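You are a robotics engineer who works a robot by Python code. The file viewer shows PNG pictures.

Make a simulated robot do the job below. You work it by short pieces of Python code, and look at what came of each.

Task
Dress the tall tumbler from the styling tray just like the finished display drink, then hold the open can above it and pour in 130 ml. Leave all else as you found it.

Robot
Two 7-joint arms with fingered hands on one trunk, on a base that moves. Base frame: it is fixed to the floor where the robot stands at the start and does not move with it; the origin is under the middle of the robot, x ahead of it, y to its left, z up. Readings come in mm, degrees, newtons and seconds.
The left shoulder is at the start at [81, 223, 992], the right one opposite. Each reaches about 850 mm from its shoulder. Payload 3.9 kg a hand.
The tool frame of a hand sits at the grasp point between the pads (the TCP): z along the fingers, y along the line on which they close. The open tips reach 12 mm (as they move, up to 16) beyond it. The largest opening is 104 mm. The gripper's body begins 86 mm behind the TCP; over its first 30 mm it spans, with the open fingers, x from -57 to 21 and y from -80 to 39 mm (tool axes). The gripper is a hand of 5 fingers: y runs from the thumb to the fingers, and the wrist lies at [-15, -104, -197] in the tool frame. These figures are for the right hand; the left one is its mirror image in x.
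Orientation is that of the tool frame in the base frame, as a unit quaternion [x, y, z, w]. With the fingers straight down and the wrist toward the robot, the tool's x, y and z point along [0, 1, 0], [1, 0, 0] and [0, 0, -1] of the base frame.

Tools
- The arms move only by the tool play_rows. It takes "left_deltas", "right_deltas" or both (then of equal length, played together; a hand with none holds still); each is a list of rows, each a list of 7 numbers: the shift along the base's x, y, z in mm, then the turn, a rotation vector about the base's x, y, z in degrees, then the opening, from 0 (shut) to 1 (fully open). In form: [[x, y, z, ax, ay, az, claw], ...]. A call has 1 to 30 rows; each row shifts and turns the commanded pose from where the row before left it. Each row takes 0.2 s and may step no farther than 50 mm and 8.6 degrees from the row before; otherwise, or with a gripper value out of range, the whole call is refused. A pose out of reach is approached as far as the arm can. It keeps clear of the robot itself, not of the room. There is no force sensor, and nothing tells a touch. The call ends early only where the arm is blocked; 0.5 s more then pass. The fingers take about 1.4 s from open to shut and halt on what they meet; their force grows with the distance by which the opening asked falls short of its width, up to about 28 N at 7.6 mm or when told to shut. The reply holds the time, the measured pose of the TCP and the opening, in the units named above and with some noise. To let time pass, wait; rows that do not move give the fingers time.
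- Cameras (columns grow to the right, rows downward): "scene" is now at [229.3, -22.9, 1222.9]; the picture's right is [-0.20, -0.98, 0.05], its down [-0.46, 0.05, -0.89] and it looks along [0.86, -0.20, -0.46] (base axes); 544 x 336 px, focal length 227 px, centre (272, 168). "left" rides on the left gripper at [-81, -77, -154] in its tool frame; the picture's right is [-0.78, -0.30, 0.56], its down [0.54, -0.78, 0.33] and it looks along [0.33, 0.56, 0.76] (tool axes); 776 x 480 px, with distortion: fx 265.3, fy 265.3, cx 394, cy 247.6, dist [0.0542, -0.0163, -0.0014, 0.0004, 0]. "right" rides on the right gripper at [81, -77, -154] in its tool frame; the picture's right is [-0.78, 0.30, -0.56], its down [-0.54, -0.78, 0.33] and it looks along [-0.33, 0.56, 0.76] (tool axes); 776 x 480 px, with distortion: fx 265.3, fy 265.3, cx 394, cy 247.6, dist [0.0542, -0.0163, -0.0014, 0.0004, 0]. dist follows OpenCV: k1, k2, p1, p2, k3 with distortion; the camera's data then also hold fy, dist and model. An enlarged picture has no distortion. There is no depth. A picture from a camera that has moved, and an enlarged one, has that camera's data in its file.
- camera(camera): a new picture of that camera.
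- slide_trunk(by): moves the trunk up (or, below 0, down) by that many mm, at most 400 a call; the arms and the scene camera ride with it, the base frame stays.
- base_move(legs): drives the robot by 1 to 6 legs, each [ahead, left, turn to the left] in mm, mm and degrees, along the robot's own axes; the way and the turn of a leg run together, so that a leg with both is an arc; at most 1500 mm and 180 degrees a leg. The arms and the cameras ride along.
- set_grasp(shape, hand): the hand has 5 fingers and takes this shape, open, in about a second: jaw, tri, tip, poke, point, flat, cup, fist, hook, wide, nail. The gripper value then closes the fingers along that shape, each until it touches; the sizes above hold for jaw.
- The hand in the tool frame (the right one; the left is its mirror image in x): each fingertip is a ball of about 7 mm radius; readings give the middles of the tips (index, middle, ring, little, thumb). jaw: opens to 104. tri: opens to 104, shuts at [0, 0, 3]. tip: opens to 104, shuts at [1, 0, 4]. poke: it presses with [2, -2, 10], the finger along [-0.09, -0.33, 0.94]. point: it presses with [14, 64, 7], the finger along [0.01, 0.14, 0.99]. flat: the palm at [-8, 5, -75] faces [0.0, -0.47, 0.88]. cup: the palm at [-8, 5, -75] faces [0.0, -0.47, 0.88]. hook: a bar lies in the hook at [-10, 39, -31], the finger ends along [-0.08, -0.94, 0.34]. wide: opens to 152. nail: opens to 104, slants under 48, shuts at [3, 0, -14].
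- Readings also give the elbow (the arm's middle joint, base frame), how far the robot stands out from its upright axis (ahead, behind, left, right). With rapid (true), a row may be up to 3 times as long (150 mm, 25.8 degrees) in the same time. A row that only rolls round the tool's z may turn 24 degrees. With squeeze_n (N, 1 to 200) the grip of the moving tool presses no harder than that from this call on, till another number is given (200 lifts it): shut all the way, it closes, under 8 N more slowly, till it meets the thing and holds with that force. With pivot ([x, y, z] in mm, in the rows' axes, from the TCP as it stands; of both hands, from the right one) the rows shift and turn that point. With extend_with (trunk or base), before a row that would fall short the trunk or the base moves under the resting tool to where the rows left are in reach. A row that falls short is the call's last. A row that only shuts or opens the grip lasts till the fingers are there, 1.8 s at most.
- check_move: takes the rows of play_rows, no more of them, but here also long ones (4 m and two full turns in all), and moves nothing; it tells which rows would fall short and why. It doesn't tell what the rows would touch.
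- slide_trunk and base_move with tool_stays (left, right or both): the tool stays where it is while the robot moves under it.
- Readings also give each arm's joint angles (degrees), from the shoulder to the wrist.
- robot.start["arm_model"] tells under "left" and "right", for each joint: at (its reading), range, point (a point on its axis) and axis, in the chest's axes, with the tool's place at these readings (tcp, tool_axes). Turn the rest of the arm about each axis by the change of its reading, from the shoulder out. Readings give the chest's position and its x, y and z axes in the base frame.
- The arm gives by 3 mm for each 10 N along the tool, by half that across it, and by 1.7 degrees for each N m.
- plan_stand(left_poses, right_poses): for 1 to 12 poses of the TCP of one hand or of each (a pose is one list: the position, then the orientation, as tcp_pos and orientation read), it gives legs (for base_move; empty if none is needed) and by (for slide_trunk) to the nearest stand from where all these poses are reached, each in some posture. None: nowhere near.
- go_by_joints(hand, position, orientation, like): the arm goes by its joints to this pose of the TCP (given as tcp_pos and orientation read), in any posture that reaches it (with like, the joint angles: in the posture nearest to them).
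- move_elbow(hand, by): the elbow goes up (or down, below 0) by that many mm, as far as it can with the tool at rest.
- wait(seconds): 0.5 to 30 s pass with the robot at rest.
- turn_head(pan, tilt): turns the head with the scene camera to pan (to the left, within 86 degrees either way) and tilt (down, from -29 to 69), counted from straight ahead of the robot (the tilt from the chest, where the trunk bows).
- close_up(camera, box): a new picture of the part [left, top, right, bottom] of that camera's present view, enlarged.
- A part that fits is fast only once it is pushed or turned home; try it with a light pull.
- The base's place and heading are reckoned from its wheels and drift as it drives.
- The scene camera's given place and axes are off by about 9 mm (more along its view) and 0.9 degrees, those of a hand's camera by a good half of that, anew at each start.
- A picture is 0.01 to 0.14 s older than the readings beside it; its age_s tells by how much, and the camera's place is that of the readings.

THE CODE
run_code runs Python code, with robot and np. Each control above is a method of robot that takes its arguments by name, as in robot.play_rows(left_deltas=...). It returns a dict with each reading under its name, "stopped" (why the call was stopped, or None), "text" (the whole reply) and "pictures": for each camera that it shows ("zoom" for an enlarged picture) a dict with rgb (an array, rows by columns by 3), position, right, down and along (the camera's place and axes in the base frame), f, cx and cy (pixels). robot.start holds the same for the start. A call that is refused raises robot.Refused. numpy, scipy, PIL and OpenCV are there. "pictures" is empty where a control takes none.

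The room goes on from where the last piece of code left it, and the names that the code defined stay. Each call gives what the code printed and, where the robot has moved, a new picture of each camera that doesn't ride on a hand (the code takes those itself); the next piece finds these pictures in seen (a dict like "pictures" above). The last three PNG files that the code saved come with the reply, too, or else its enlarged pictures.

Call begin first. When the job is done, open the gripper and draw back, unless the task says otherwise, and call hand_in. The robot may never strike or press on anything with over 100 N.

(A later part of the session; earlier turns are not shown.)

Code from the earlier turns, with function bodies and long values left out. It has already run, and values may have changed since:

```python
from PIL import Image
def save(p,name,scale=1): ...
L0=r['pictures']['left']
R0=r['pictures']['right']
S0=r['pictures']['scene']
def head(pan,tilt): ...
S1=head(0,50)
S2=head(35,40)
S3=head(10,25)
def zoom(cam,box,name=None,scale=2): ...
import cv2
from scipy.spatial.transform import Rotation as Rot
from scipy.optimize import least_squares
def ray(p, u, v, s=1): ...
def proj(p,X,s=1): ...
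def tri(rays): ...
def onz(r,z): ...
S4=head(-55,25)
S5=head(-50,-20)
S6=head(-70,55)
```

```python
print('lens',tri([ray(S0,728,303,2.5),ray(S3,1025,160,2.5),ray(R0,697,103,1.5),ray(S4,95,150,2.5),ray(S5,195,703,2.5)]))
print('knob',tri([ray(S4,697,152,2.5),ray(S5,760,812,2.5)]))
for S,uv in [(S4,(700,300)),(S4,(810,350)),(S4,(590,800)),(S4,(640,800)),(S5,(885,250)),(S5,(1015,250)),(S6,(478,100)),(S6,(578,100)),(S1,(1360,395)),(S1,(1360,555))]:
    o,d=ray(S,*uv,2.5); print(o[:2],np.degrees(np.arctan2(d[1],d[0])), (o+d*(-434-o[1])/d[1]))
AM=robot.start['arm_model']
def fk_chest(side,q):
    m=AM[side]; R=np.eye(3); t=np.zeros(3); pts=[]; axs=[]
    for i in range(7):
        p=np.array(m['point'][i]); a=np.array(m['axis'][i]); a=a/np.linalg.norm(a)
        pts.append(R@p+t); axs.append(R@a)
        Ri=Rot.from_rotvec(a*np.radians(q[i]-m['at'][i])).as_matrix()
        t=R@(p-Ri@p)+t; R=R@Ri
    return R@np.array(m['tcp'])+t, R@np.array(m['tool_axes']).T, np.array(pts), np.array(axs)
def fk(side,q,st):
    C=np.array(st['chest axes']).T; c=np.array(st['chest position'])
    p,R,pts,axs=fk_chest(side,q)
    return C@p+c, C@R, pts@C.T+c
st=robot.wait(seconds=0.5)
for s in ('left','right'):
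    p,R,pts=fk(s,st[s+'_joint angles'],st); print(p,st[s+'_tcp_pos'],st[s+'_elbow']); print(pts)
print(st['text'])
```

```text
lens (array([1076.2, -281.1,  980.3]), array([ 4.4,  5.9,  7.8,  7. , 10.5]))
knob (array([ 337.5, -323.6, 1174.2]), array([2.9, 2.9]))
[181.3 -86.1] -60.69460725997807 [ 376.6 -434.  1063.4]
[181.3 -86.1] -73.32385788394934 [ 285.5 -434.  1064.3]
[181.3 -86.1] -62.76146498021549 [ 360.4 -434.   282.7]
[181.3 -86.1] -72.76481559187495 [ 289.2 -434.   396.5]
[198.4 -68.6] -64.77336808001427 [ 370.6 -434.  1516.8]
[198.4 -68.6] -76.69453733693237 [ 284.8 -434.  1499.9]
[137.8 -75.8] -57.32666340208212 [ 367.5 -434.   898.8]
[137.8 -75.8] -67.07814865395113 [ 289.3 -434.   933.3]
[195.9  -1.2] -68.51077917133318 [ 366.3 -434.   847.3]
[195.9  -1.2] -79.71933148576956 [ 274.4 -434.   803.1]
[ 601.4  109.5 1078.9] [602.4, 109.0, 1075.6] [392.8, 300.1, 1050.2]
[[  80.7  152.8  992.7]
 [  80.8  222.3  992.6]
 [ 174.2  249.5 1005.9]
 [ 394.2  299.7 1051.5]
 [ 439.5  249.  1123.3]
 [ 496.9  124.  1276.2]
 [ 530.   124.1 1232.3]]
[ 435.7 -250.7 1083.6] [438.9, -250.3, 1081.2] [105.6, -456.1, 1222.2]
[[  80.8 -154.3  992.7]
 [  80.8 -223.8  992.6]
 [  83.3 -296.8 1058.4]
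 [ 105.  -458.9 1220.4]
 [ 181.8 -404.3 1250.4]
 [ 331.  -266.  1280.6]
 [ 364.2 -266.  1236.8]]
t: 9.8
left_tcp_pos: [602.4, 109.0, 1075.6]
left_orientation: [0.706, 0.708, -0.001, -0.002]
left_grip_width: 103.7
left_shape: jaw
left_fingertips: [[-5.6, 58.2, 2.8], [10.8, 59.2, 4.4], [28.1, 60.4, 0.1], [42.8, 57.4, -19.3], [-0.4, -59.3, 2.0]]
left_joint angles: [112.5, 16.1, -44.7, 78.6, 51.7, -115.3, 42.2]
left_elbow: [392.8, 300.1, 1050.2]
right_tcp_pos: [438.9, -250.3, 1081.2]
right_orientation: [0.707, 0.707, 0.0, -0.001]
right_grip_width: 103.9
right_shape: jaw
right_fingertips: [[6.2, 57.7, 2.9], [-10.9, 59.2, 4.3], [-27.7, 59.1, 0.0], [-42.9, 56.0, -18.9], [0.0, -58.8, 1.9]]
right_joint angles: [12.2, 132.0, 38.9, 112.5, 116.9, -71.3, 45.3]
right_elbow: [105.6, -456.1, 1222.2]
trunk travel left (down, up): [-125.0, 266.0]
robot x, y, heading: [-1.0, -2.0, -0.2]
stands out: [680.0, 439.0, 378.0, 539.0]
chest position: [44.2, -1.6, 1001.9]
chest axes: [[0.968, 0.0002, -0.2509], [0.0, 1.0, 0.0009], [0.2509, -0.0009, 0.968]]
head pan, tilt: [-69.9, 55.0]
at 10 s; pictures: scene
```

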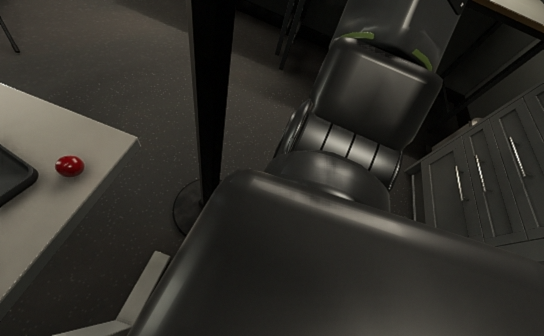

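```python
import time
ST=st
CL={'left':1.0,'right':1.0}
def upd(r):
    global ST
    if 'left_tcp_pos' in r: ST=r
    return r
def pose(side):
    return np.array(ST[side+'_tcp_pos'],float), Rot.from_quat(ST[side+'_orientation']).as_matrix()
RD=np.array([[0,1,0],[1,0,0],[0,0,-1]],float).T   # fingers down, wrist toward the robot
def Rz(a): return Rot.from_euler('z',a,degrees=True).as_matrix()
def Rx(a): return Rot.from_euler('x',a,degrees=True).as_matrix()
def Ry(a): return Rot.from_euler('y',a,degrees=True).as_matrix()
def Rv(ax,a): return Rot.from_rotvec(np.array(ax,float)/np.linalg.norm(ax)*np.radians(a)).as_matrix()
def mkrows(p0,R0,p1,R1,claw,step=30,ang=6):
    dp=np.array(p1,float)-p0; rv=np.degrees(Rot.from_matrix(R1@R0.T).as_rotvec())
    n=max(1,int(np.ceil(max(np.linalg.norm(dp)/step,np.linalg.norm(rv)/ang))))
    return [[*map(float,dp/n),*map(float,rv/n),float(claw)] for _ in range(n)]
def brief(side):
    p,R=pose(side)
    print(side,'t',ST['t'],'tcp',p,'q',ST[side+'_orientation'],'w',ST[side+'_grip_width'],'elbow',ST[side+'_elbow'],'J',ST[side+'_joint angles'],'stop',ST.get('stopped'))
def play(side,rows,**kw):
    for i in range(0,len(rows),30):
        r=upd(robot.play_rows(**{side+'_deltas':rows[i:i+30]},**kw))
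        CL[side]=rows[min(i+29,len(rows)-1)][6]
        if r['stopped']:
            print('STOPPED',r['stopped']); return False
    return True
def move(side,p=None,R=None,claw=None,step=30,ang=6,quiet=False,**kw):
    p0,R0=pose(side)
    if p is None: p=p0
    if R is None: R=R0
    if claw is None: claw=CL[side]
    ok=play(side,mkrows(p0,R0,p,R,claw,step,ang),**kw)
    if not quiet: brief(side)
    return ok
def rel(side,d,rv=(0,0,0),claw=None,step=30,ang=6,quiet=False,**kw):
    if claw is None: claw=CL[side]
    d=np.array(d,float); rv=np.array(rv,float)
    n=max(1,int(np.ceil(max(np.linalg.norm(d)/step,np.linalg.norm(rv)/ang))))
    ok=play(side,[[*map(float,d/n),*map(float,rv/n),float(claw)] for _ in range(n)],**kw)
    if not quiet: brief(side)
    return ok
def check(side,wps):
    p0,R0=pose(side); rows=[]
    for p,R in wps:
        rv=np.degrees(Rot.from_matrix(R@R0.T).as_rotvec())
        rows.append([*map(float,np.array(p)-p0),*map(float,rv),CL[side]]); p0=np.array(p,float); R0=R
    r=robot.check_move(**{side+'_deltas':rows}); print(r['text']); return r
def shot(cam,name=None,scale=None):
    p=robot.camera(camera=cam)['pictures'][cam]; p['cam']=cam
    if name: save(p,name,scale or (2.5 if cam=='scene' else 1.5))
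    return p
def head(pan,tilt):
    upd(robot.turn_head(pan=pan,tilt=tilt)); return shot('scene')
head(10,25)
check('left',[([602,109,1120],RD),([600,250,1150],RD),([470,120,1130],RD),([318,303,930],RD)])
check('left',[([639,204,935],RD),([681,81,935],RD),([420,-44,935],RD),([741,-105,1050],RD),([326,-130,925],RD)])
```

```text
left hand would fall short: row 4 (row 4: joint 4 at its end (1 is at the shoulder); short by 38.0 mm and 0.0 degrees; the last pose is in reach with the trunk moved by -50.0 mm; with extend_with the robot looks for a place from which the rows are in reach)
left fingertips at the last pose, as now bent (base frame): [[376.0, 297.0, 930.0], [377.0, 314.0, 929.0], [378.0, 331.0, 933.0], [375.0, 346.0, 952.0], [259.0, 304.0, 930.0]]
left hand would fall short: row 4, 5 (row 4: the arm would meet the robot's body; short by 63.0 mm and 0.0 degrees; another posture of the arm reaches the last pose; with extend_with the robot looks for a place from which the rows are in reach)
left fingertips at the last pose, as now bent (base frame): [[384.0, -136.0, 925.0], [385.0, -119.0, 924.0], [386.0, -102.0, 928.0], [383.0, -87.0, 947.0], [267.0, -129.0, 925.0]]
at 12 s; pictures: scene
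```

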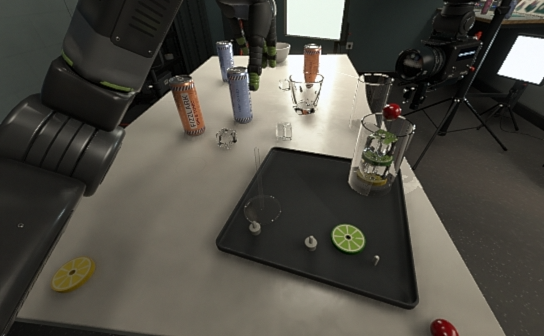

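```python
Sa=head(70,55); save(Sa,'a.png',2)
Sb=head(70,10); save(Sb,'b.png',2)
print(onz(ray(S1,680,643,2.5),250), onz(ray(S1,440,613,2.5),20), onz(ray(S1,762,593,2.5),20))
Sc=head(0,40)
```

```text
[263.5   0.3 250. ] [335.2 463.2  20. ] [ 371.5 -159.8   20. ]
at 17 s; pictures: scene, a.png, b.png
```

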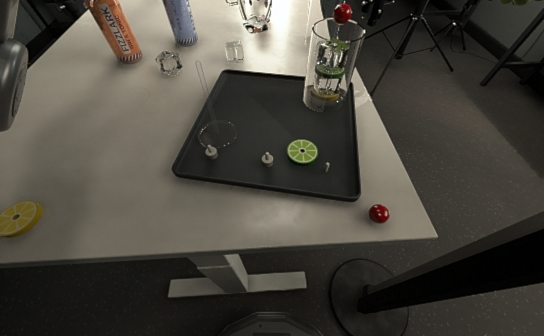

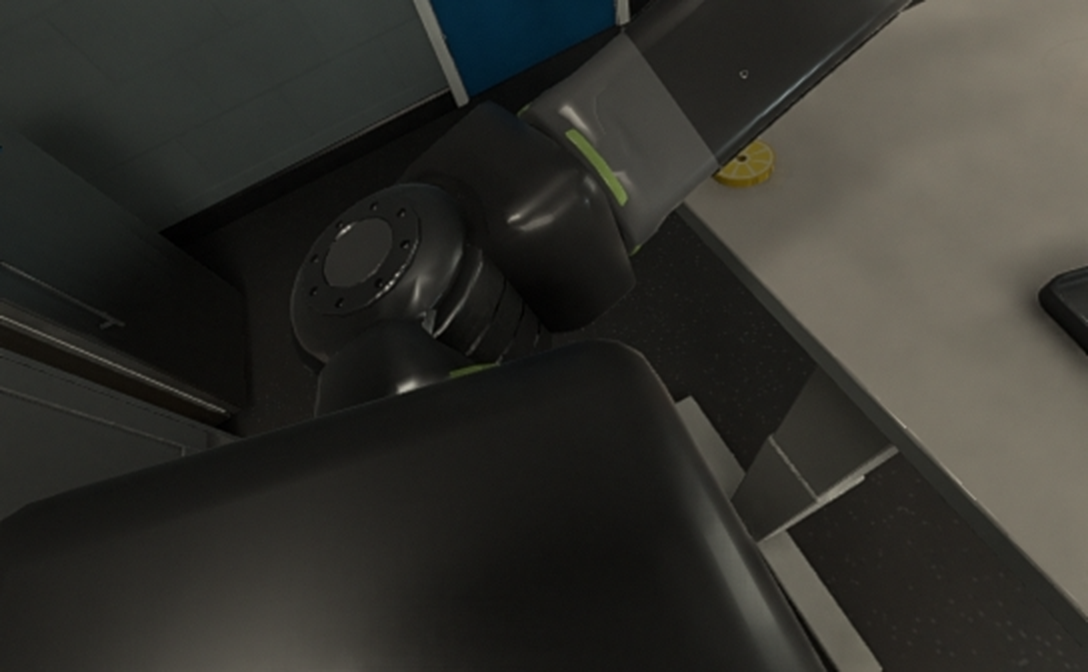

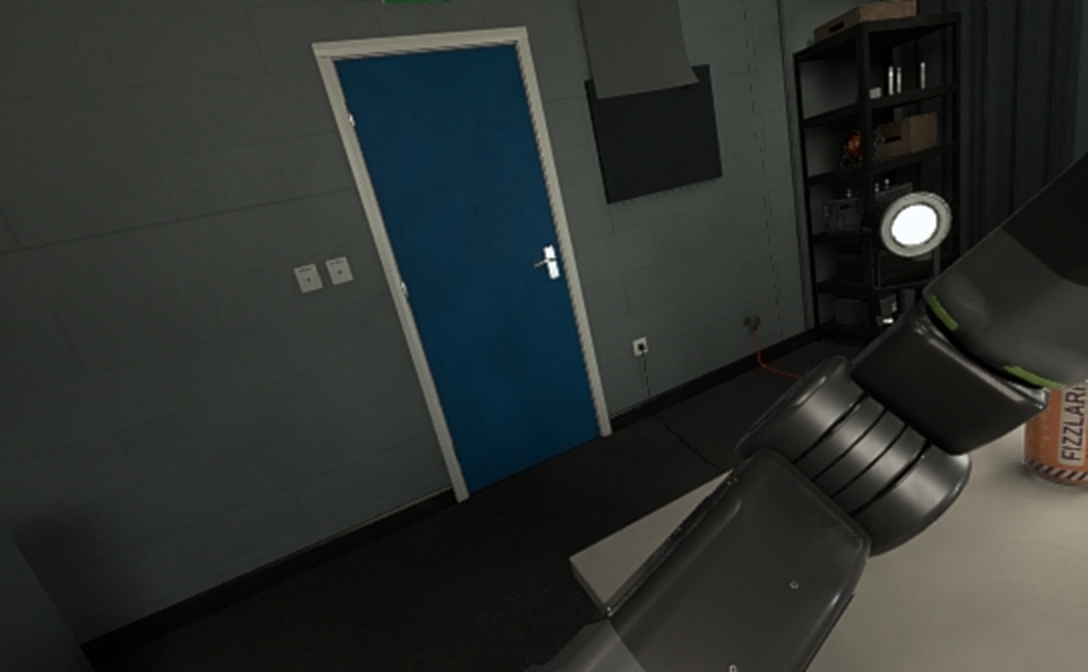

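```python
rel('left',[0,0,45])
r=upd(robot.base_move(legs=[[0,100,0]])); print(r['text'])
r=upd(robot.slide_trunk(by=80)); print(r['text'])
```

```text
left t 18.3 tcp [ 602.3  109.7 1123.2] q [0.707, 0.707, -0.001, -0.002] w 103.7 elbow [381.2, 299.0, 1099.3] J [121.7, 15.8, -50.3, 70.1, 58.2, -113.0, 40.9] stop None
t: 20.2
left_tcp_pos: [602.1, 211.5, 1123.9]
left_orientation: [0.706, 0.708, -0.001, -0.002]
left_grip_width: 103.7
left_shape: jaw
left_fingertips: [[-5.6, 58.2, 2.8], [10.8, 59.2, 4.4], [28.1, 60.4, 0.1], [42.8, 57.4, -19.3], [-0.4, -59.3, 2.0]]
left_joint angles: [121.6, 15.9, -50.2, 70.4, 58.3, -113.1, 41.1]
left_elbow: [380.1, 398.3, 1101.0]
right_tcp_pos: [438.3, -148.8, 1082.2]
right_orientation: [0.707, 0.707, 0.0, -0.001]
right_grip_width: 103.9
right_shape: jaw
right_fingertips: [[6.2, 57.7, 2.9], [-10.9, 59.2, 4.3], [-27.7, 59.1, 0.0], [-42.9, 56.0, -18.9], [0.0, -58.8, 1.9]]
right_joint angles: [11.9, 132.0, 38.8, 112.7, 116.8, -71.1, 45.4]
right_elbow: [104.4, -353.9, 1223.7]
trunk travel left (down, up): [-126.0, 265.0]
robot x, y, heading: [-0.1, 101.2, 0.1]
stands out: [678.0, 439.0, 377.0, 540.0]
chest position: [43.8, 100.7, 1002.8]
chest axes: [[0.9686, 0.0013, -0.2486], [-0.001, 1.0, 0.0012], [0.2486, -0.0009, 0.9686]]
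head pan, tilt: [0.0, 39.9]
t: 21.8
left_tcp_pos: [602.9, 210.9, 1201.9]
left_orientation: [0.706, 0.708, -0.003, -0.003]
left_grip_width: 103.7
left_shape: jaw
left_fingertips: [[-5.6, 58.2, 2.8], [10.8, 59.2, 4.4], [28.1, 60.4, 0.1], [42.8, 57.4, -19.3], [-0.4, -59.3, 2.0]]
left_joint angles: [107.8, 7.4, -35.5, 62.2, 38.8, -114.6, 29.6]
left_elbow: [362.0, 355.1, 1164.7]
right_tcp_pos: [440.3, -149.8, 1159.8]
right_orientation: [0.707, 0.707, 0.001, -0.001]
right_grip_width: 103.9
right_shape: jaw
right_fingertips: [[6.2, 57.7, 2.9], [-10.9, 59.2, 4.3], [-27.7, 59.1, 0.0], [-42.9, 56.0, -18.9], [0.0, -58.8, 1.9]]
right_joint angles: [0.6, 135.9, 35.4, 109.2, 116.6, -64.8, 43.3]
right_elbow: [89.3, -342.6, 1328.2]
trunk travel left (down, up): [-206.0, 185.0]
robot x, y, heading: [-0.1, 101.2, 0.1]
stands out: [680.0, 412.0, 328.0, 525.0]
chest position: [8.1, 99.9, 1089.5]
chest axes: [[0.9922, 0.0012, -0.1249], [-0.001, 1.0, 0.001], [0.1249, -0.0009, 0.9922]]
head pan, tilt: [0.0, 39.9]
at 22 s; pictures: scene
```

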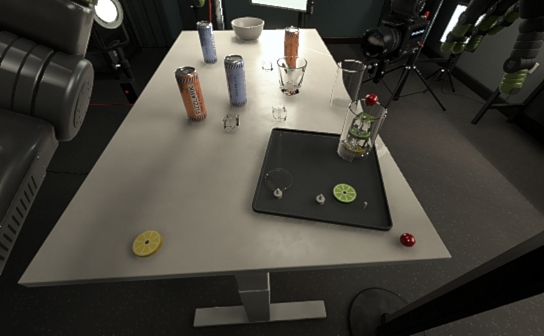

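```python
def ik(side,p,R,q0,st=None,w=0.02,elbow=None):
    st=st or ST
    rng=np.array(AM[side]['range']); q0=np.clip(np.array(q0,float),rng[:,0]+0.1,rng[:,1]-0.1)
    def f(q):
        pp,RR,pts=fk(side,q,st)
        e=[*(pp-p),*(200*Rot.from_matrix(RR@R.T).as_rotvec()),*(w*(q-q0))]
        m=np.minimum(q-rng[:,0],rng[:,1]-q); e+=list(0.05*np.maximum(0,15-m))
        if elbow is not None: e.append(0.05*(pts[3][2]-elbow))
        return np.array(e)
    s=least_squares(f,q0,bounds=(rng[:,0],rng[:,1]))
    pp,RR,pts=fk(side,s.x,st)
    return s.x,np.linalg.norm(pp-p),np.degrees(np.linalg.norm(Rot.from_matrix(RR@R.T).as_rotvec())),pts
SIZE={'scene':(544,336),'left':(776,480),'right':(776,480)}
def zoomat(cam,X,mag=6,full=None,name=None,scale=1.5):
    full=full or shot(cam)
    W,H=SIZE[cam]; u,v=proj(full,X)
    if (np.array(X)-full['position'])@full['along']<20 or not(5<u<W-5 and 5<v<H-5): return None
    w,h=W/mag,H/mag
    l=int(np.clip(u-w/2,0,W-w)); t=int(np.clip(v-h/2,0,H-h))
    p=robot.close_up(camera=cam,box=[l,t,l+int(w),t+int(h)])['pictures']['zoom']; p['cam']=cam
    if name: save(p,name,scale)
    return p
def mosaic(ps,name,cols=2,size=(680,420)):
    rows=(len(ps)+cols-1)//cols
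    M=Image.new('RGB',(size[0]*cols,size[1]*rows))
    for i,p in enumerate(ps):
        if p is None: continue
        a=p['rgb'] if isinstance(p,dict) else p
        M.paste(Image.fromarray(a.astype(np.uint8)).resize(size,Image.LANCZOS),((i%cols)*size[0],(i//cols)*size[1]))
    M.save(name)
PT={'lime':np.array([420,-44,930.]),'cherry':np.array([326,-130,925.]),'dch':np.array([541,-91,1056.]),'lemon':np.array([318,303,926.])}
F=shot('scene')
zs=[zoomat('scene',PT[k],6,F) for k in PT]
mosaic(zs,'a.png')
print({k:v for k,v in zs[0].items() if k!='rgb'})
shot('left','b.png'); shot('right','c.png');
```

```text
{'position': array([ 148.8,  100.3, 1287.2]), 'right': array([ 0., -1., -0.]), 'down': array([-0.7,  0. , -0.7]), 'along': array([ 0.7,  0. , -0.7]), 'f': 1361.9, 'cx': -166.0, 'cy': 36.0, 'age_s': 0.026, 'cam': 'scene'}
at 22 s; pictures: a.png, b.png, c.png
```

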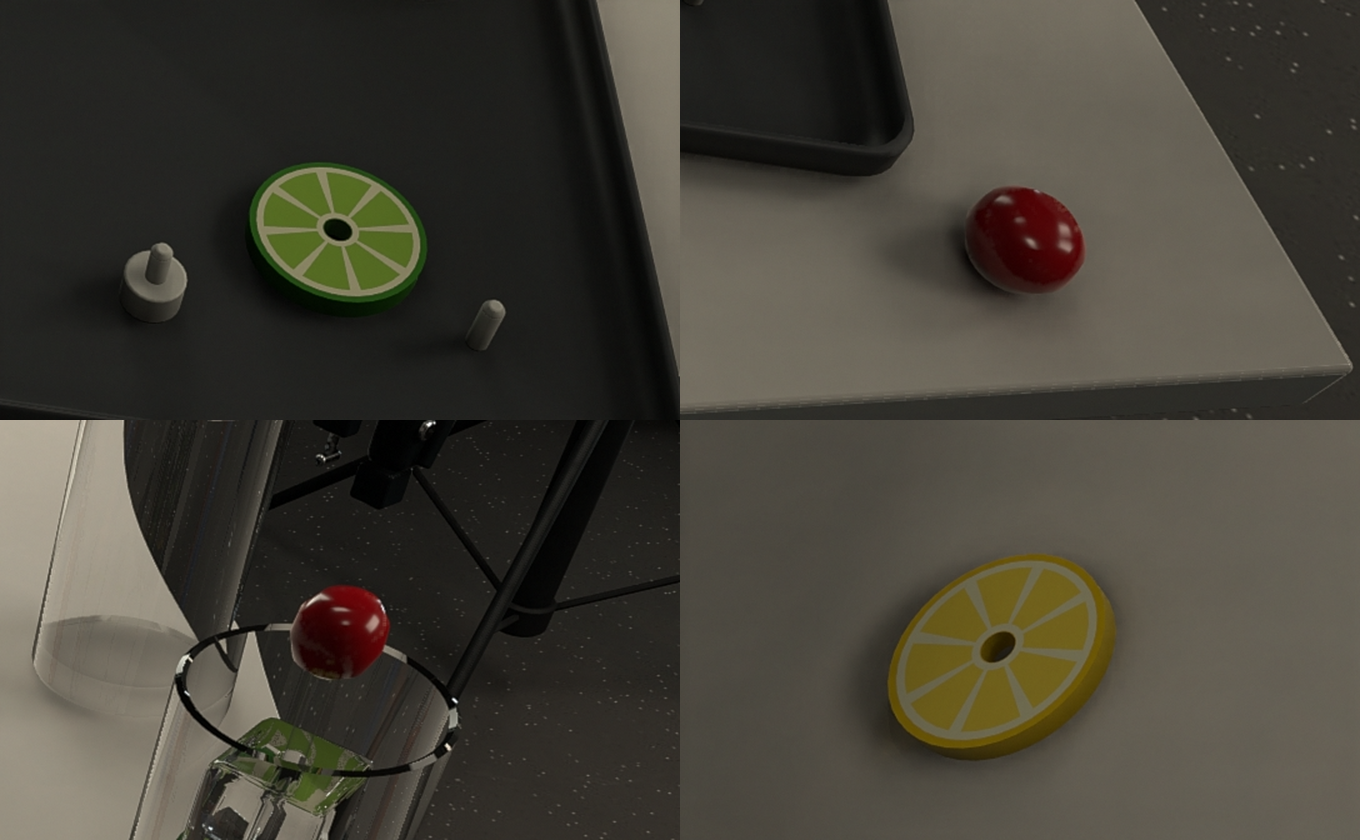

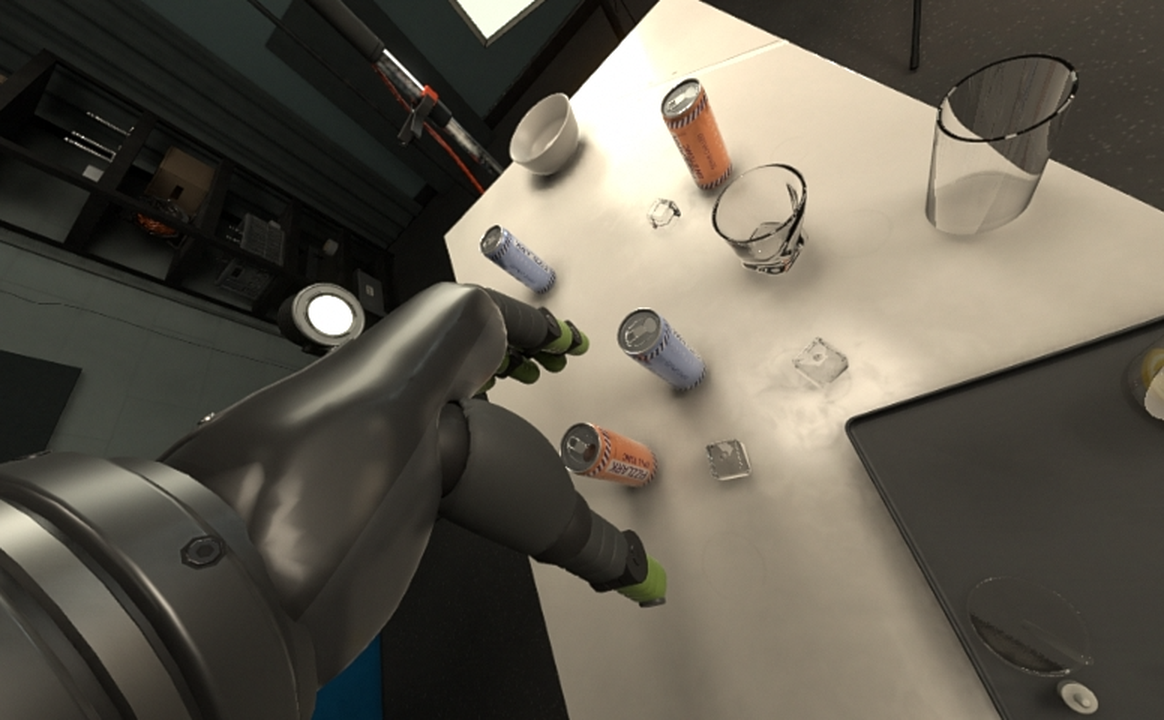

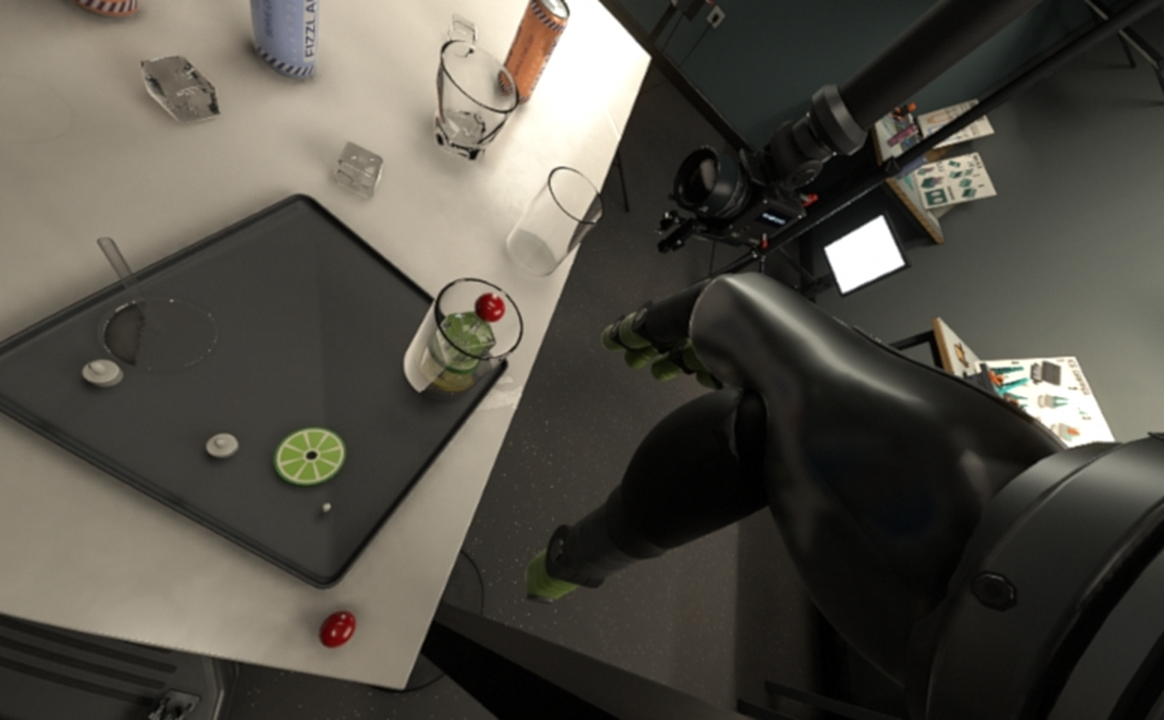

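```python
from scipy import ndimage as ndi
from PIL import ImageDraw
def rays_px(p,uv):
    uv=np.array(uv,float)
    x=(uv[:,0]+0.5-p['cx'])/p['f']; y=(uv[:,1]+0.5-p['cy'])/p['f']
    d=np.outer(x,p['right'])+np.outer(y,p['down'])+p['along']
    return d/np.linalg.norm(d,axis=1)[:,None]
def circfit(P,it=3):
    P=np.array(P); keep=np.ones(len(P),bool)
    for _ in range(it):
        A=np.c_[2*P[keep],np.ones(keep.sum())]; s=np.linalg.lstsq(A,(P[keep]**2).sum(1),rcond=None)[0]
        c=s[:2]; r=np.sqrt(s[2]+c@c); e=np.linalg.norm(P-c,axis=1)-r
        keep=np.abs(e)<max(2*np.std(e[keep]),1e-3)
    return c,r,np.std(e)
def pickcomp(mask,uv,minarea=200):
    lab,n=ndi.label(mask); best=None
    for i in range(1,n+1):
        m=lab==i; a=m.sum()
        if a<minarea: continue
        c=np.array(ndi.center_of_mass(m))[::-1]; s=np.linalg.norm(c-uv)/np.sqrt(a)
        if best is None or s<best[0]: best=(s,m)
    return None if best is None else best[1]
def contour(m):
    cs,_=cv2.findContours(m.astype(np.uint8),cv2.RETR_EXTERNAL,cv2.CHAIN_APPROX_NONE)
    return max(cs,key=len)[:,0,:].astype(float)
def touches(m): return m[0].any() or m[-1].any() or m[:,0].any() or m[:,-1].any()
def detect(p,k,X):
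    im=cv2.GaussianBlur(p['rgb'].astype(np.float32),(0,0),0.8); r,g,b=im[...,0],im[...,1],im[...,2]
    uv=proj(p,X); o=np.array(p['position'])
    if k in('cherry','dch'):
        m=pickcomp((r>1.7*g+6)&(r>1.7*b+6),uv)
        if m is None or touches(m): return None
        c=contour(m); c=cv2.convexHull(c.astype(np.float32))[:,0,:]
        m2=np.zeros(m.shape,np.uint8); cv2.fillConvexPoly(m2,c.astype(np.int32),1); c=contour(m2)
        d=rays_px(p,c); n=np.linalg.lstsq(d,np.ones(len(d)),rcond=None)[0]; ca=1/np.linalg.norm(n); n*=ca
        dist=np.linalg.norm(X-o); e=np.std(np.arccos(np.clip(d@n,-1,1)))*dist
        return dict(d=n,r=np.sqrt(1-ca*ca)*dist,e=e,c=c)
    sat=(np.maximum(r,g)-b)/(np.maximum(r,g)+1)
    if k=='lime': m=(sat>0.42)&(g>r*1.05)&(g>15)
    else: m=(sat>0.5)&(r>=g)&(g>0.55*r)&(g>25)
    m=ndi.binary_fill_holes(ndi.binary_closing(m,iterations=3))
    m=pickcomp(m,uv,1500)
    if m is None or touches(m): return None
    m2=np.zeros(m.shape,np.uint8); cv2.fillConvexPoly(m2,cv2.convexHull(contour(m).astype(np.int32)),1)
    inner=ndi.binary_erosion(m2,iterations=2)
    bb=b[inner]; th=(np.percentile(bb,93)+np.percentile(bb,40))/2
    pm=inner&(b>th); lab,n=ndi.label(pm); pm=lab==(np.argmax(np.bincount(lab.ravel())[1:])+1)
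    c=contour(ndi.binary_fill_holes(pm)); d=rays_px(p,c); P=o+d*((X[2]-o[2])/d[:,2])[:,None]
    cc,rr,e=circfit(P[:,:2]); n=np.r_[cc,X[2]]-o
    return dict(d=n/np.linalg.norm(n),r=rr,e=e,c=c)
OBS=[]
def collect(cam,keys=None,show=None,add=True):
    F=shot(cam); ims=[]
    for k in keys or PT:
        dist=np.linalg.norm(PT[k]-F['position'])
        mag=float(np.clip(dist/(55 if k in('lime','lemon') else 40),2,6))
        z=zoomat(cam,PT[k],mag,F)
        if z is None: continue
        try: D=detect(z,k,PT[k])
        except Exception as ex: D=None
        a=z['rgb'].copy()
        if D is not None:
            for x,y in D['c'].astype(int): a[y,x]=(0,255,255)
            Rc=np.array([z['right'],z['down'],z['along']]).T
            good=D['e']<(0.7 if k in('cherry','dch') else 0.25)
            print(cam,k,'r %.2f e %.2f'%(D['r'],D['e']),'ok' if good else 'BAD')
            if good and add: OBS.append(dict(cam=cam,k=k,o=np.array(z['position']),Rc=Rc,dc=Rc.T@D['d'],r=D['r'],t=ST['t']))
        else: print(cam,k,'none')
        ims.append(a)
    if show and ims: mosaic(ims,show,cols=3,size=(450,280))
    return F
collect('scene',show='a.png'); collect('right',show='b.png');
```

```text
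scene lime r 20.57 e 0.11 ok
scene cherry r 10.83 e 0.19 ok
scene dch r 11.06 e 0.37 ok
scene lemon r 20.65 e 0.08 ok
right lime r 20.40 e 0.05 ok
right cherry r 10.88 e 0.09 ok
right dch r 10.78 e 0.20 ok
at 22 s; pictures: a.png, b.png
```

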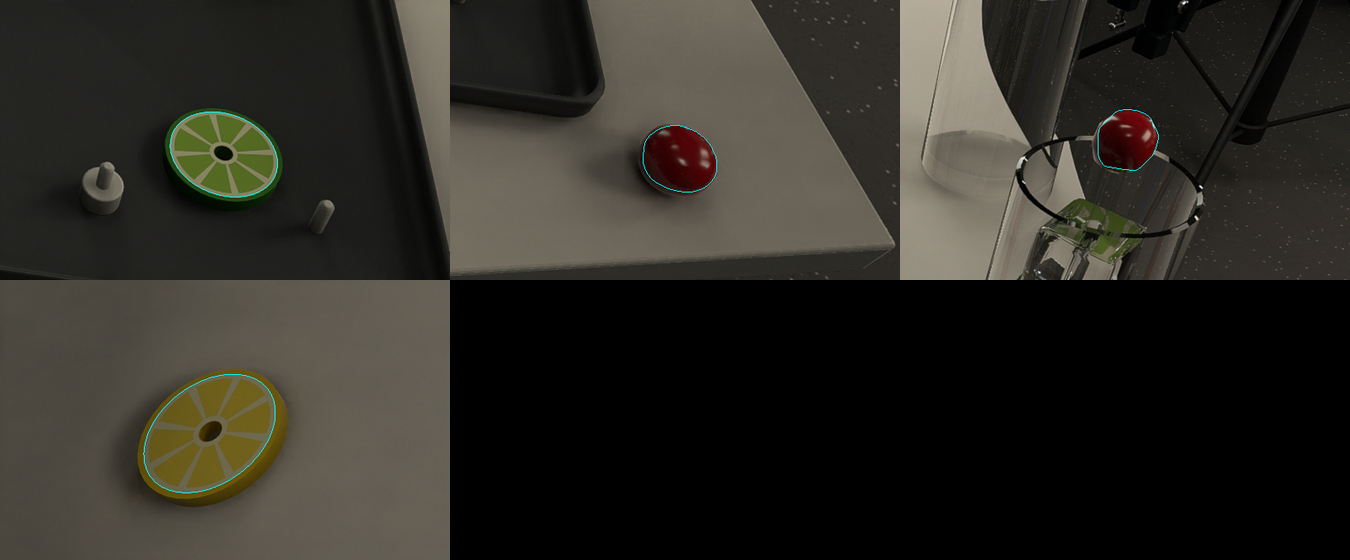

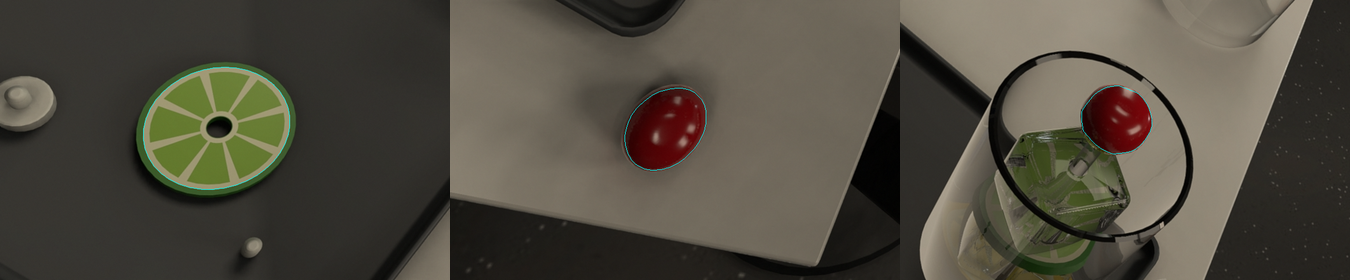

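```python
import inspect
_src_thr=1.3
def detect(p,k,X):
    im=cv2.GaussianBlur(p['rgb'].astype(np.float32),(0,0),0.8); r,g,b=im[...,0],im[...,1],im[...,2]
    uv=proj(p,X); o=np.array(p['position'])
    if k in('cherry','dch'):
        m=pickcomp(ndi.binary_opening((r>1.28*g+3)&(r>1.28*b+3)&(g<1.35*b+5),iterations=2),uv)
        if m is None or touches(m): return None
        c=contour(m); c=cv2.convexHull(c.astype(np.float32))[:,0,:]
        m2=np.zeros(m.shape,np.uint8); cv2.fillConvexPoly(m2,c.astype(np.int32),1); c=contour(m2)
        d=rays_px(p,c); n=np.linalg.lstsq(d,np.ones(len(d)),rcond=None)[0]; ca=1/np.linalg.norm(n); n*=ca
        dist=np.linalg.norm(X-o); e=np.std(np.arccos(np.clip(d@n,-1,1)))*dist
        return dict(d=n,r=np.sqrt(1-ca*ca)*dist,e=e,c=c)
    sat=(np.maximum(r,g)-b)/(np.maximum(r,g)+1)
    if k=='lime': m=(sat>0.42)&(g>r*1.05)&(g>15)
    else: m=(sat>0.5)&(r>=g)&(g>0.55*r)&(g>25)
    m=ndi.binary_fill_holes(ndi.binary_closing(m,iterations=3))
    m=pickcomp(m,uv,1500)
    if m is None or touches(m): return None
    m2=np.zeros(m.shape,np.uint8); cv2.fillConvexPoly(m2,cv2.convexHull(contour(m).astype(np.int32)),1)
    inner=ndi.binary_erosion(m2,iterations=2)
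    bb=b[inner]; th=(np.percentile(bb,93)+np.percentile(bb,40))/2
    pm=inner&(b>th); lab,n=ndi.label(pm); pm=lab==(np.argmax(np.bincount(lab.ravel())[1:])+1)
    c=contour(ndi.binary_fill_holes(pm)); d=rays_px(p,c); P=o+d*((X[2]-o[2])/d[:,2])[:,None]
    cc,rr,e=circfit(P[:,:2]); n=np.r_[cc,X[2]]-o
    return dict(d=n/np.linalg.norm(n),r=rr,e=e,c=c)
def RR(yaw=0,pitch=0,roll=0):
    # pitch>0: fingers swing forward (thumb side goes down); roll: about the closing line
    return Rz(yaw)@Ry(-pitch)@Rx(roll)@RD
def segd(a,b,c):
    t=np.clip((c-a)@(b-a)/((b-a)@(b-a)),0,1); return np.linalg.norm(a+t*(b-a)-c)
def postclear(pts=None):
    if pts is None: pts=fk('right',ST['right_joint angles'],ST)[2]
    P=np.array([325,-434.]); K=np.array([337,-324,1174.])
    d=min(segd(pts[i][:2],pts[j][:2],P) for i,j in((1,3),(3,5)))
    k=min(segd(pts[i],pts[j],K) for i,j in((1,3),(3,5)))
    return round(d),round(k)
OBS.clear()
collect('scene'); collect('right')
wps=[([520,200,1170],RR(-20,15)),([440,200,1150],RR(-50,15)),([400,300,1130],RR(-75,10)),([420,330,1120],RR(-10,20)),([450,120,1140],RR(-20,25))]
check('left',wps)
q=ST['left_joint angles']
for p,R in wps:
    q,ep,er,pts=ik('left',np.array(p,float),R,q); print(q,round(ep,1),round(er,1),pts[3],pts[5])
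print(postclear())
```

```text
scene lime r 20.57 e 0.11 ok
scene cherry r 11.42 e 0.12 ok
scene dch r 11.46 e 0.28 ok
scene lemon r 20.64 e 0.08 ok
right lime r 20.40 e 0.05 ok
right cherry r 11.29 e 0.08 ok
right dch r 11.01 e 0.22 ok
every row is in reach
left fingertips at the last pose, as now bent (base frame): [[498.0, 97.0, 1163.0], [505.0, 112.0, 1163.0], [510.0, 129.0, 1167.0], [505.0, 146.0, 1183.0], [400.0, 139.0, 1114.0]]
[  95.6   24.3  -36.3  103.3   56.7 -106.2   36.2] 0.0 0.0 [ 349.   448.1 1093.4] [ 382.3  266.  1333.5]
[  87.2   29.9  -25.2  112.5   80.7 -101.3   19.9] 0.0 0.0 [ 332.1  480.4 1053.5] [ 353.8  326.  1313.5]
[  82.2   44.2  -19.3  105.   108.9 -104.7   -9.3] 0.0 0.0 [ 281.3  547.9 1041.7] [ 379.   436.3 1306.2]
[  83.6   55.5  -25.3  133.3   69.9 -103.7   48.4] 0.0 0.0 [ 236.6  589.2 1057.8] [ 259.5  373.5 1269.7]
[  99.3   23.6  -50.5  123.6   52.2 -102.9   61.1] 0.0 0.0 [ 350.8  441.3 1109.5] [ 287.8  195.  1274.6]
(213, 217)
at 22 s; pictures: scene, 068_zoom.png, 069_zoom.png, 070_zoom.png
```

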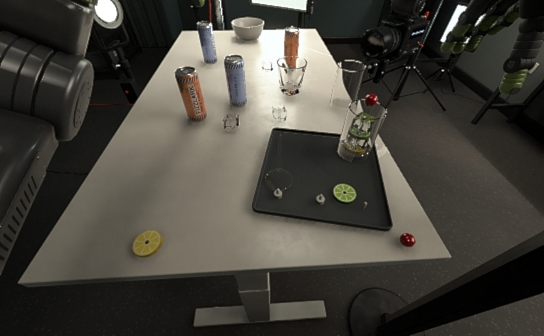

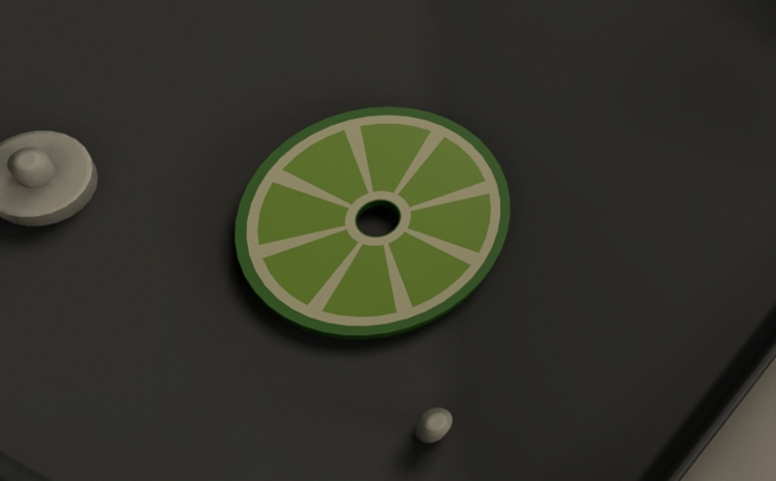

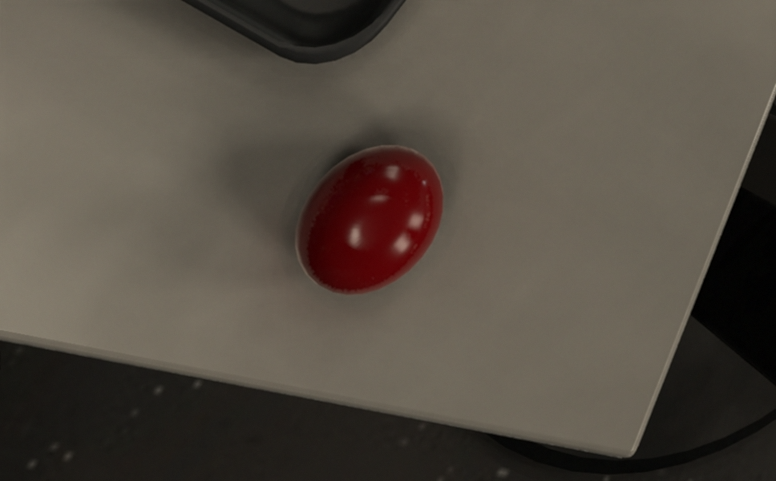

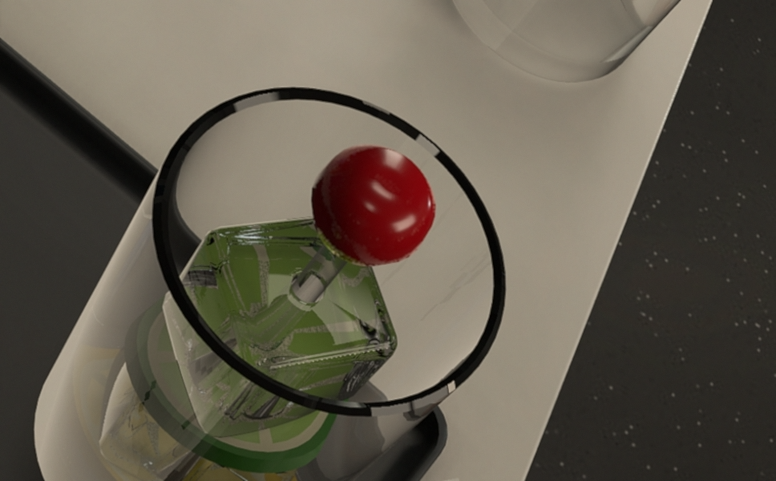

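```python
LV=[]
for p,R in wps[:4]+[([470,140,1150],RR(-35,5))]:
    ok=move('left',p,R)
    if not ok: break
    upd(robot.wait(seconds=0.5))
    LV.append(collect('left'))
mosaic(LV,'a.png',cols=2,size=(680,420))
```

```text
left t 23.5 tcp [ 519.6  200.2 1170.2] q [0.812, 0.568, 0.076, 0.108] w 103.7 elbow [340.2, 463.7, 1109.8] J [98.7, 27.8, -41.1, 104.0, 60.7, -102.6, 38.9] stop None
left cherry none
left dch r 11.38 e 0.22 ok
left t 26.3 tcp [ 440.1  199.4 1149.7] q [0.932, 0.339, 0.043, 0.126] w 103.7 elbow [323.2, 495.3, 1063.1] J [89.0, 33.2, -28.6, 112.6, 83.1, -97.3, 20.5] stop None
left lime r 20.09 e 0.08 ok
left cherry r 11.39 e 0.15 ok
left dch r 11.63 e 0.27 ok
left t 28.5 tcp [ 400.1  301.5 1130.4] q [0.988, 0.127, 0.015, 0.088] w 103.7 elbow [270.5, 561.2, 1053.1] J [84.2, 47.9, -23.8, 105.2, 111.5, -100.9, -11.0] stop None
left lime r 16.22 e 3.77 BAD
left cherry r 11.86 e 0.67 ok
left dch r 12.42 e 0.44 ok
left lemon r 20.04 e 0.04 ok
left t 31.6 tcp [ 420.   329.6 1119.1] q [0.755, 0.632, 0.111, 0.133] w 103.7 elbow [222.6, 599.9, 1072.2] J [87.2, 58.8, -30.2, 133.3, 71.7, -99.8, 50.0] stop None
left t 34.0 tcp [ 471.1  138.4 1151.3] q [0.886, 0.462, 0.022, 0.034] w 103.7 elbow [345.8, 444.9, 1135.3] J [104.0, 23.7, -48.5, 101.3, 76.2, -100.8, 37.0] stop None
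left lime r 20.11 e 0.06 ok
left cherry none
left dch r 11.33 e 0.30 ok
at 35 s; pictures: scene, a.png
```

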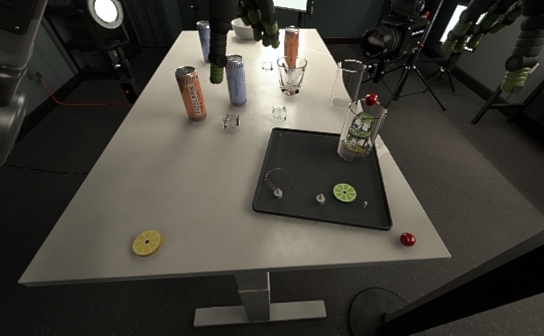

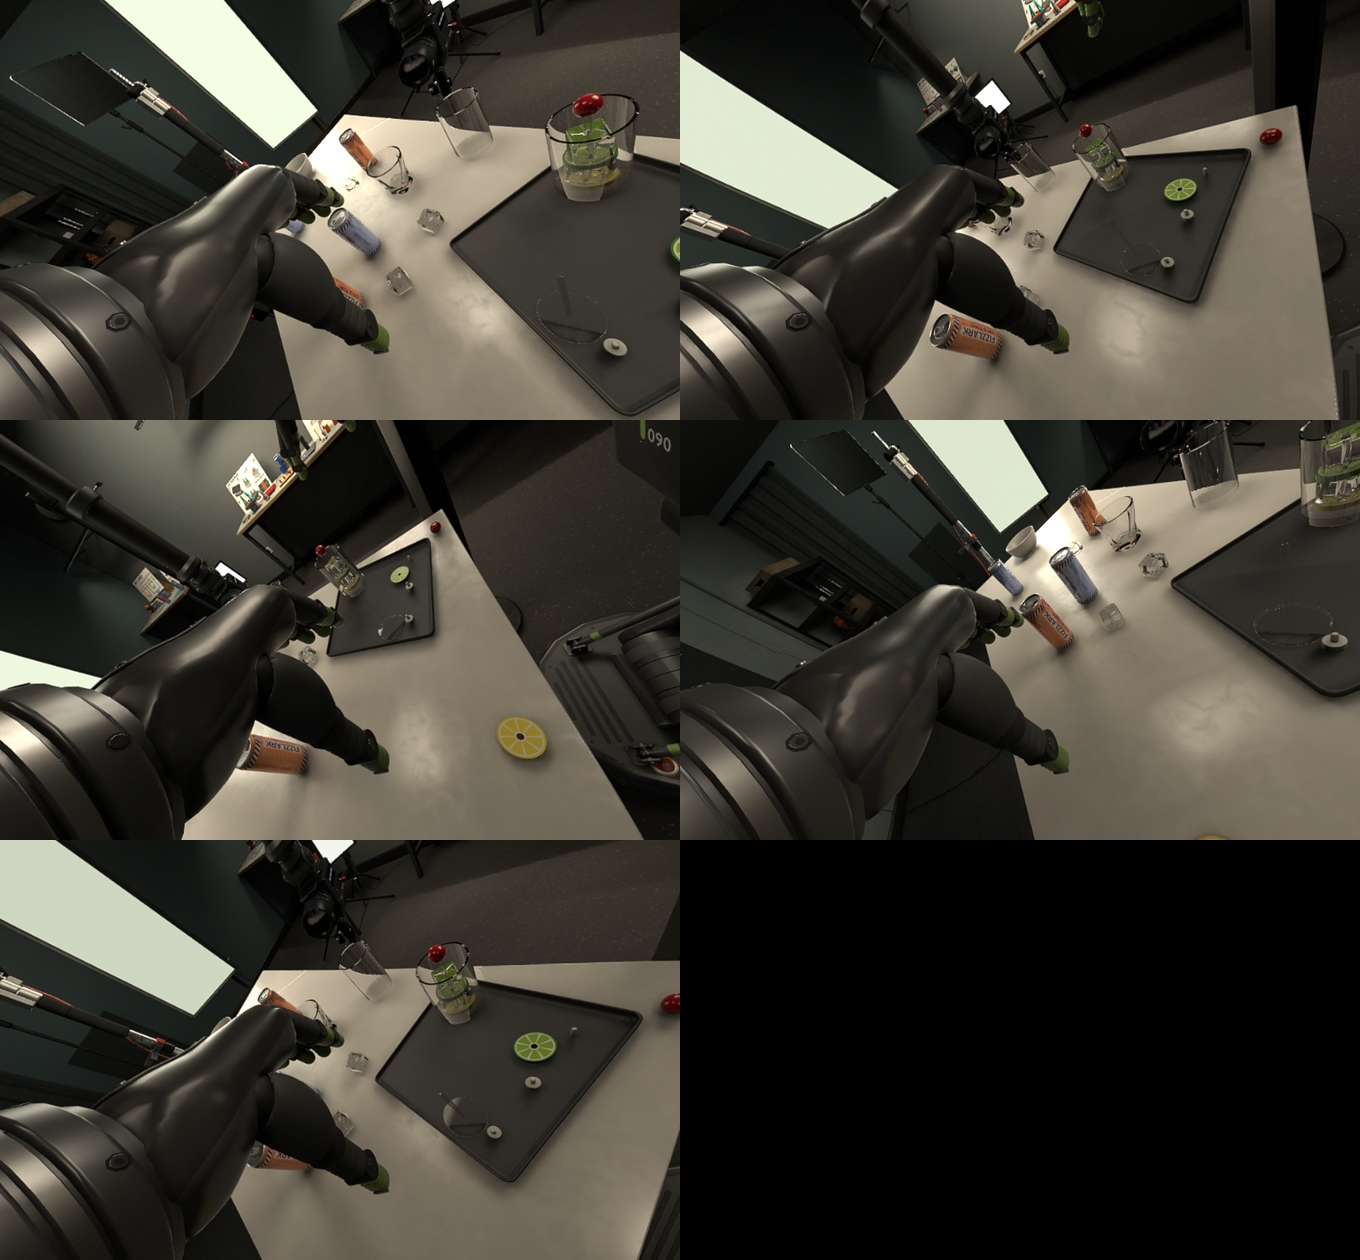

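```python
ZD1=zoomat('left',[541,-91,990],3.5,name='b.png',scale=1.6)
ZS1=zoomat('left',[460,85,970],3.5,name='c.png',scale=1.6)
wps=[([430,30,1130],RR(-60,0)),([400,20,1130],RR(-25,0)),([420,250,1130],RR(-60,0)),([380,330,1060],RR(-90,0)),([330,320,1010],RR(-80,0)),([380,380,1030],RR(-45,0))]
check('left',wps)
q=ST['left_joint angles']
for p,R in wps:
    q,ep,er,pts=ik('left',np.array(p,float),R,q); print(q,round(ep,1),round(er,1),pts[3],pts[5])
```

```text
every row is in reach
left fingertips at the last pose, as now bent (base frame): [[418.0, 335.0, 1026.0], [431.0, 346.0, 1025.0], [443.0, 357.0, 1029.0], [452.0, 370.0, 1048.0], [339.0, 422.0, 1027.0]]
[102.9   8.5 -50.3  92.4  82.3 -96.4  22.3] 0.0 0.0 [ 369.   357.5 1130.4] [ 390.7  128.  1327.3]
[ 114.5    6.7  -61.7   99.9   77.3 -103.1   65.5] 0.0 0.0 [ 355.3  345.3 1191.5] [ 311.6   77.8 1327.3]
[  96.8   41.1  -39.6  105.3  100.2 -101.4    8. ] 0.0 0.0 [ 300.7  530.3 1098.7] [ 380.7  348.  1327.3]
[  81.3   55.3  -33.9  107.6  118.1 -102.7  -28.8] 0.0 0.0 [ 238.4  587.2 1047.4] [ 395.   434.5 1257.3]
[ 70.3  68.3 -31.5 125.9 116.7 -88.  -19.9] 0.0 0.0 [ 170.   624.6 1040.7] [ 326.6  425.5 1207.3]
[ 72.   76.3 -31.  122.9 103.5 -85.    2.5] 0.0 0.0 [ 132.1  639.9 1062.8] [ 316.7  464.5 1227.3]
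at 35 s; pictures: scene, b.png, c.png
```

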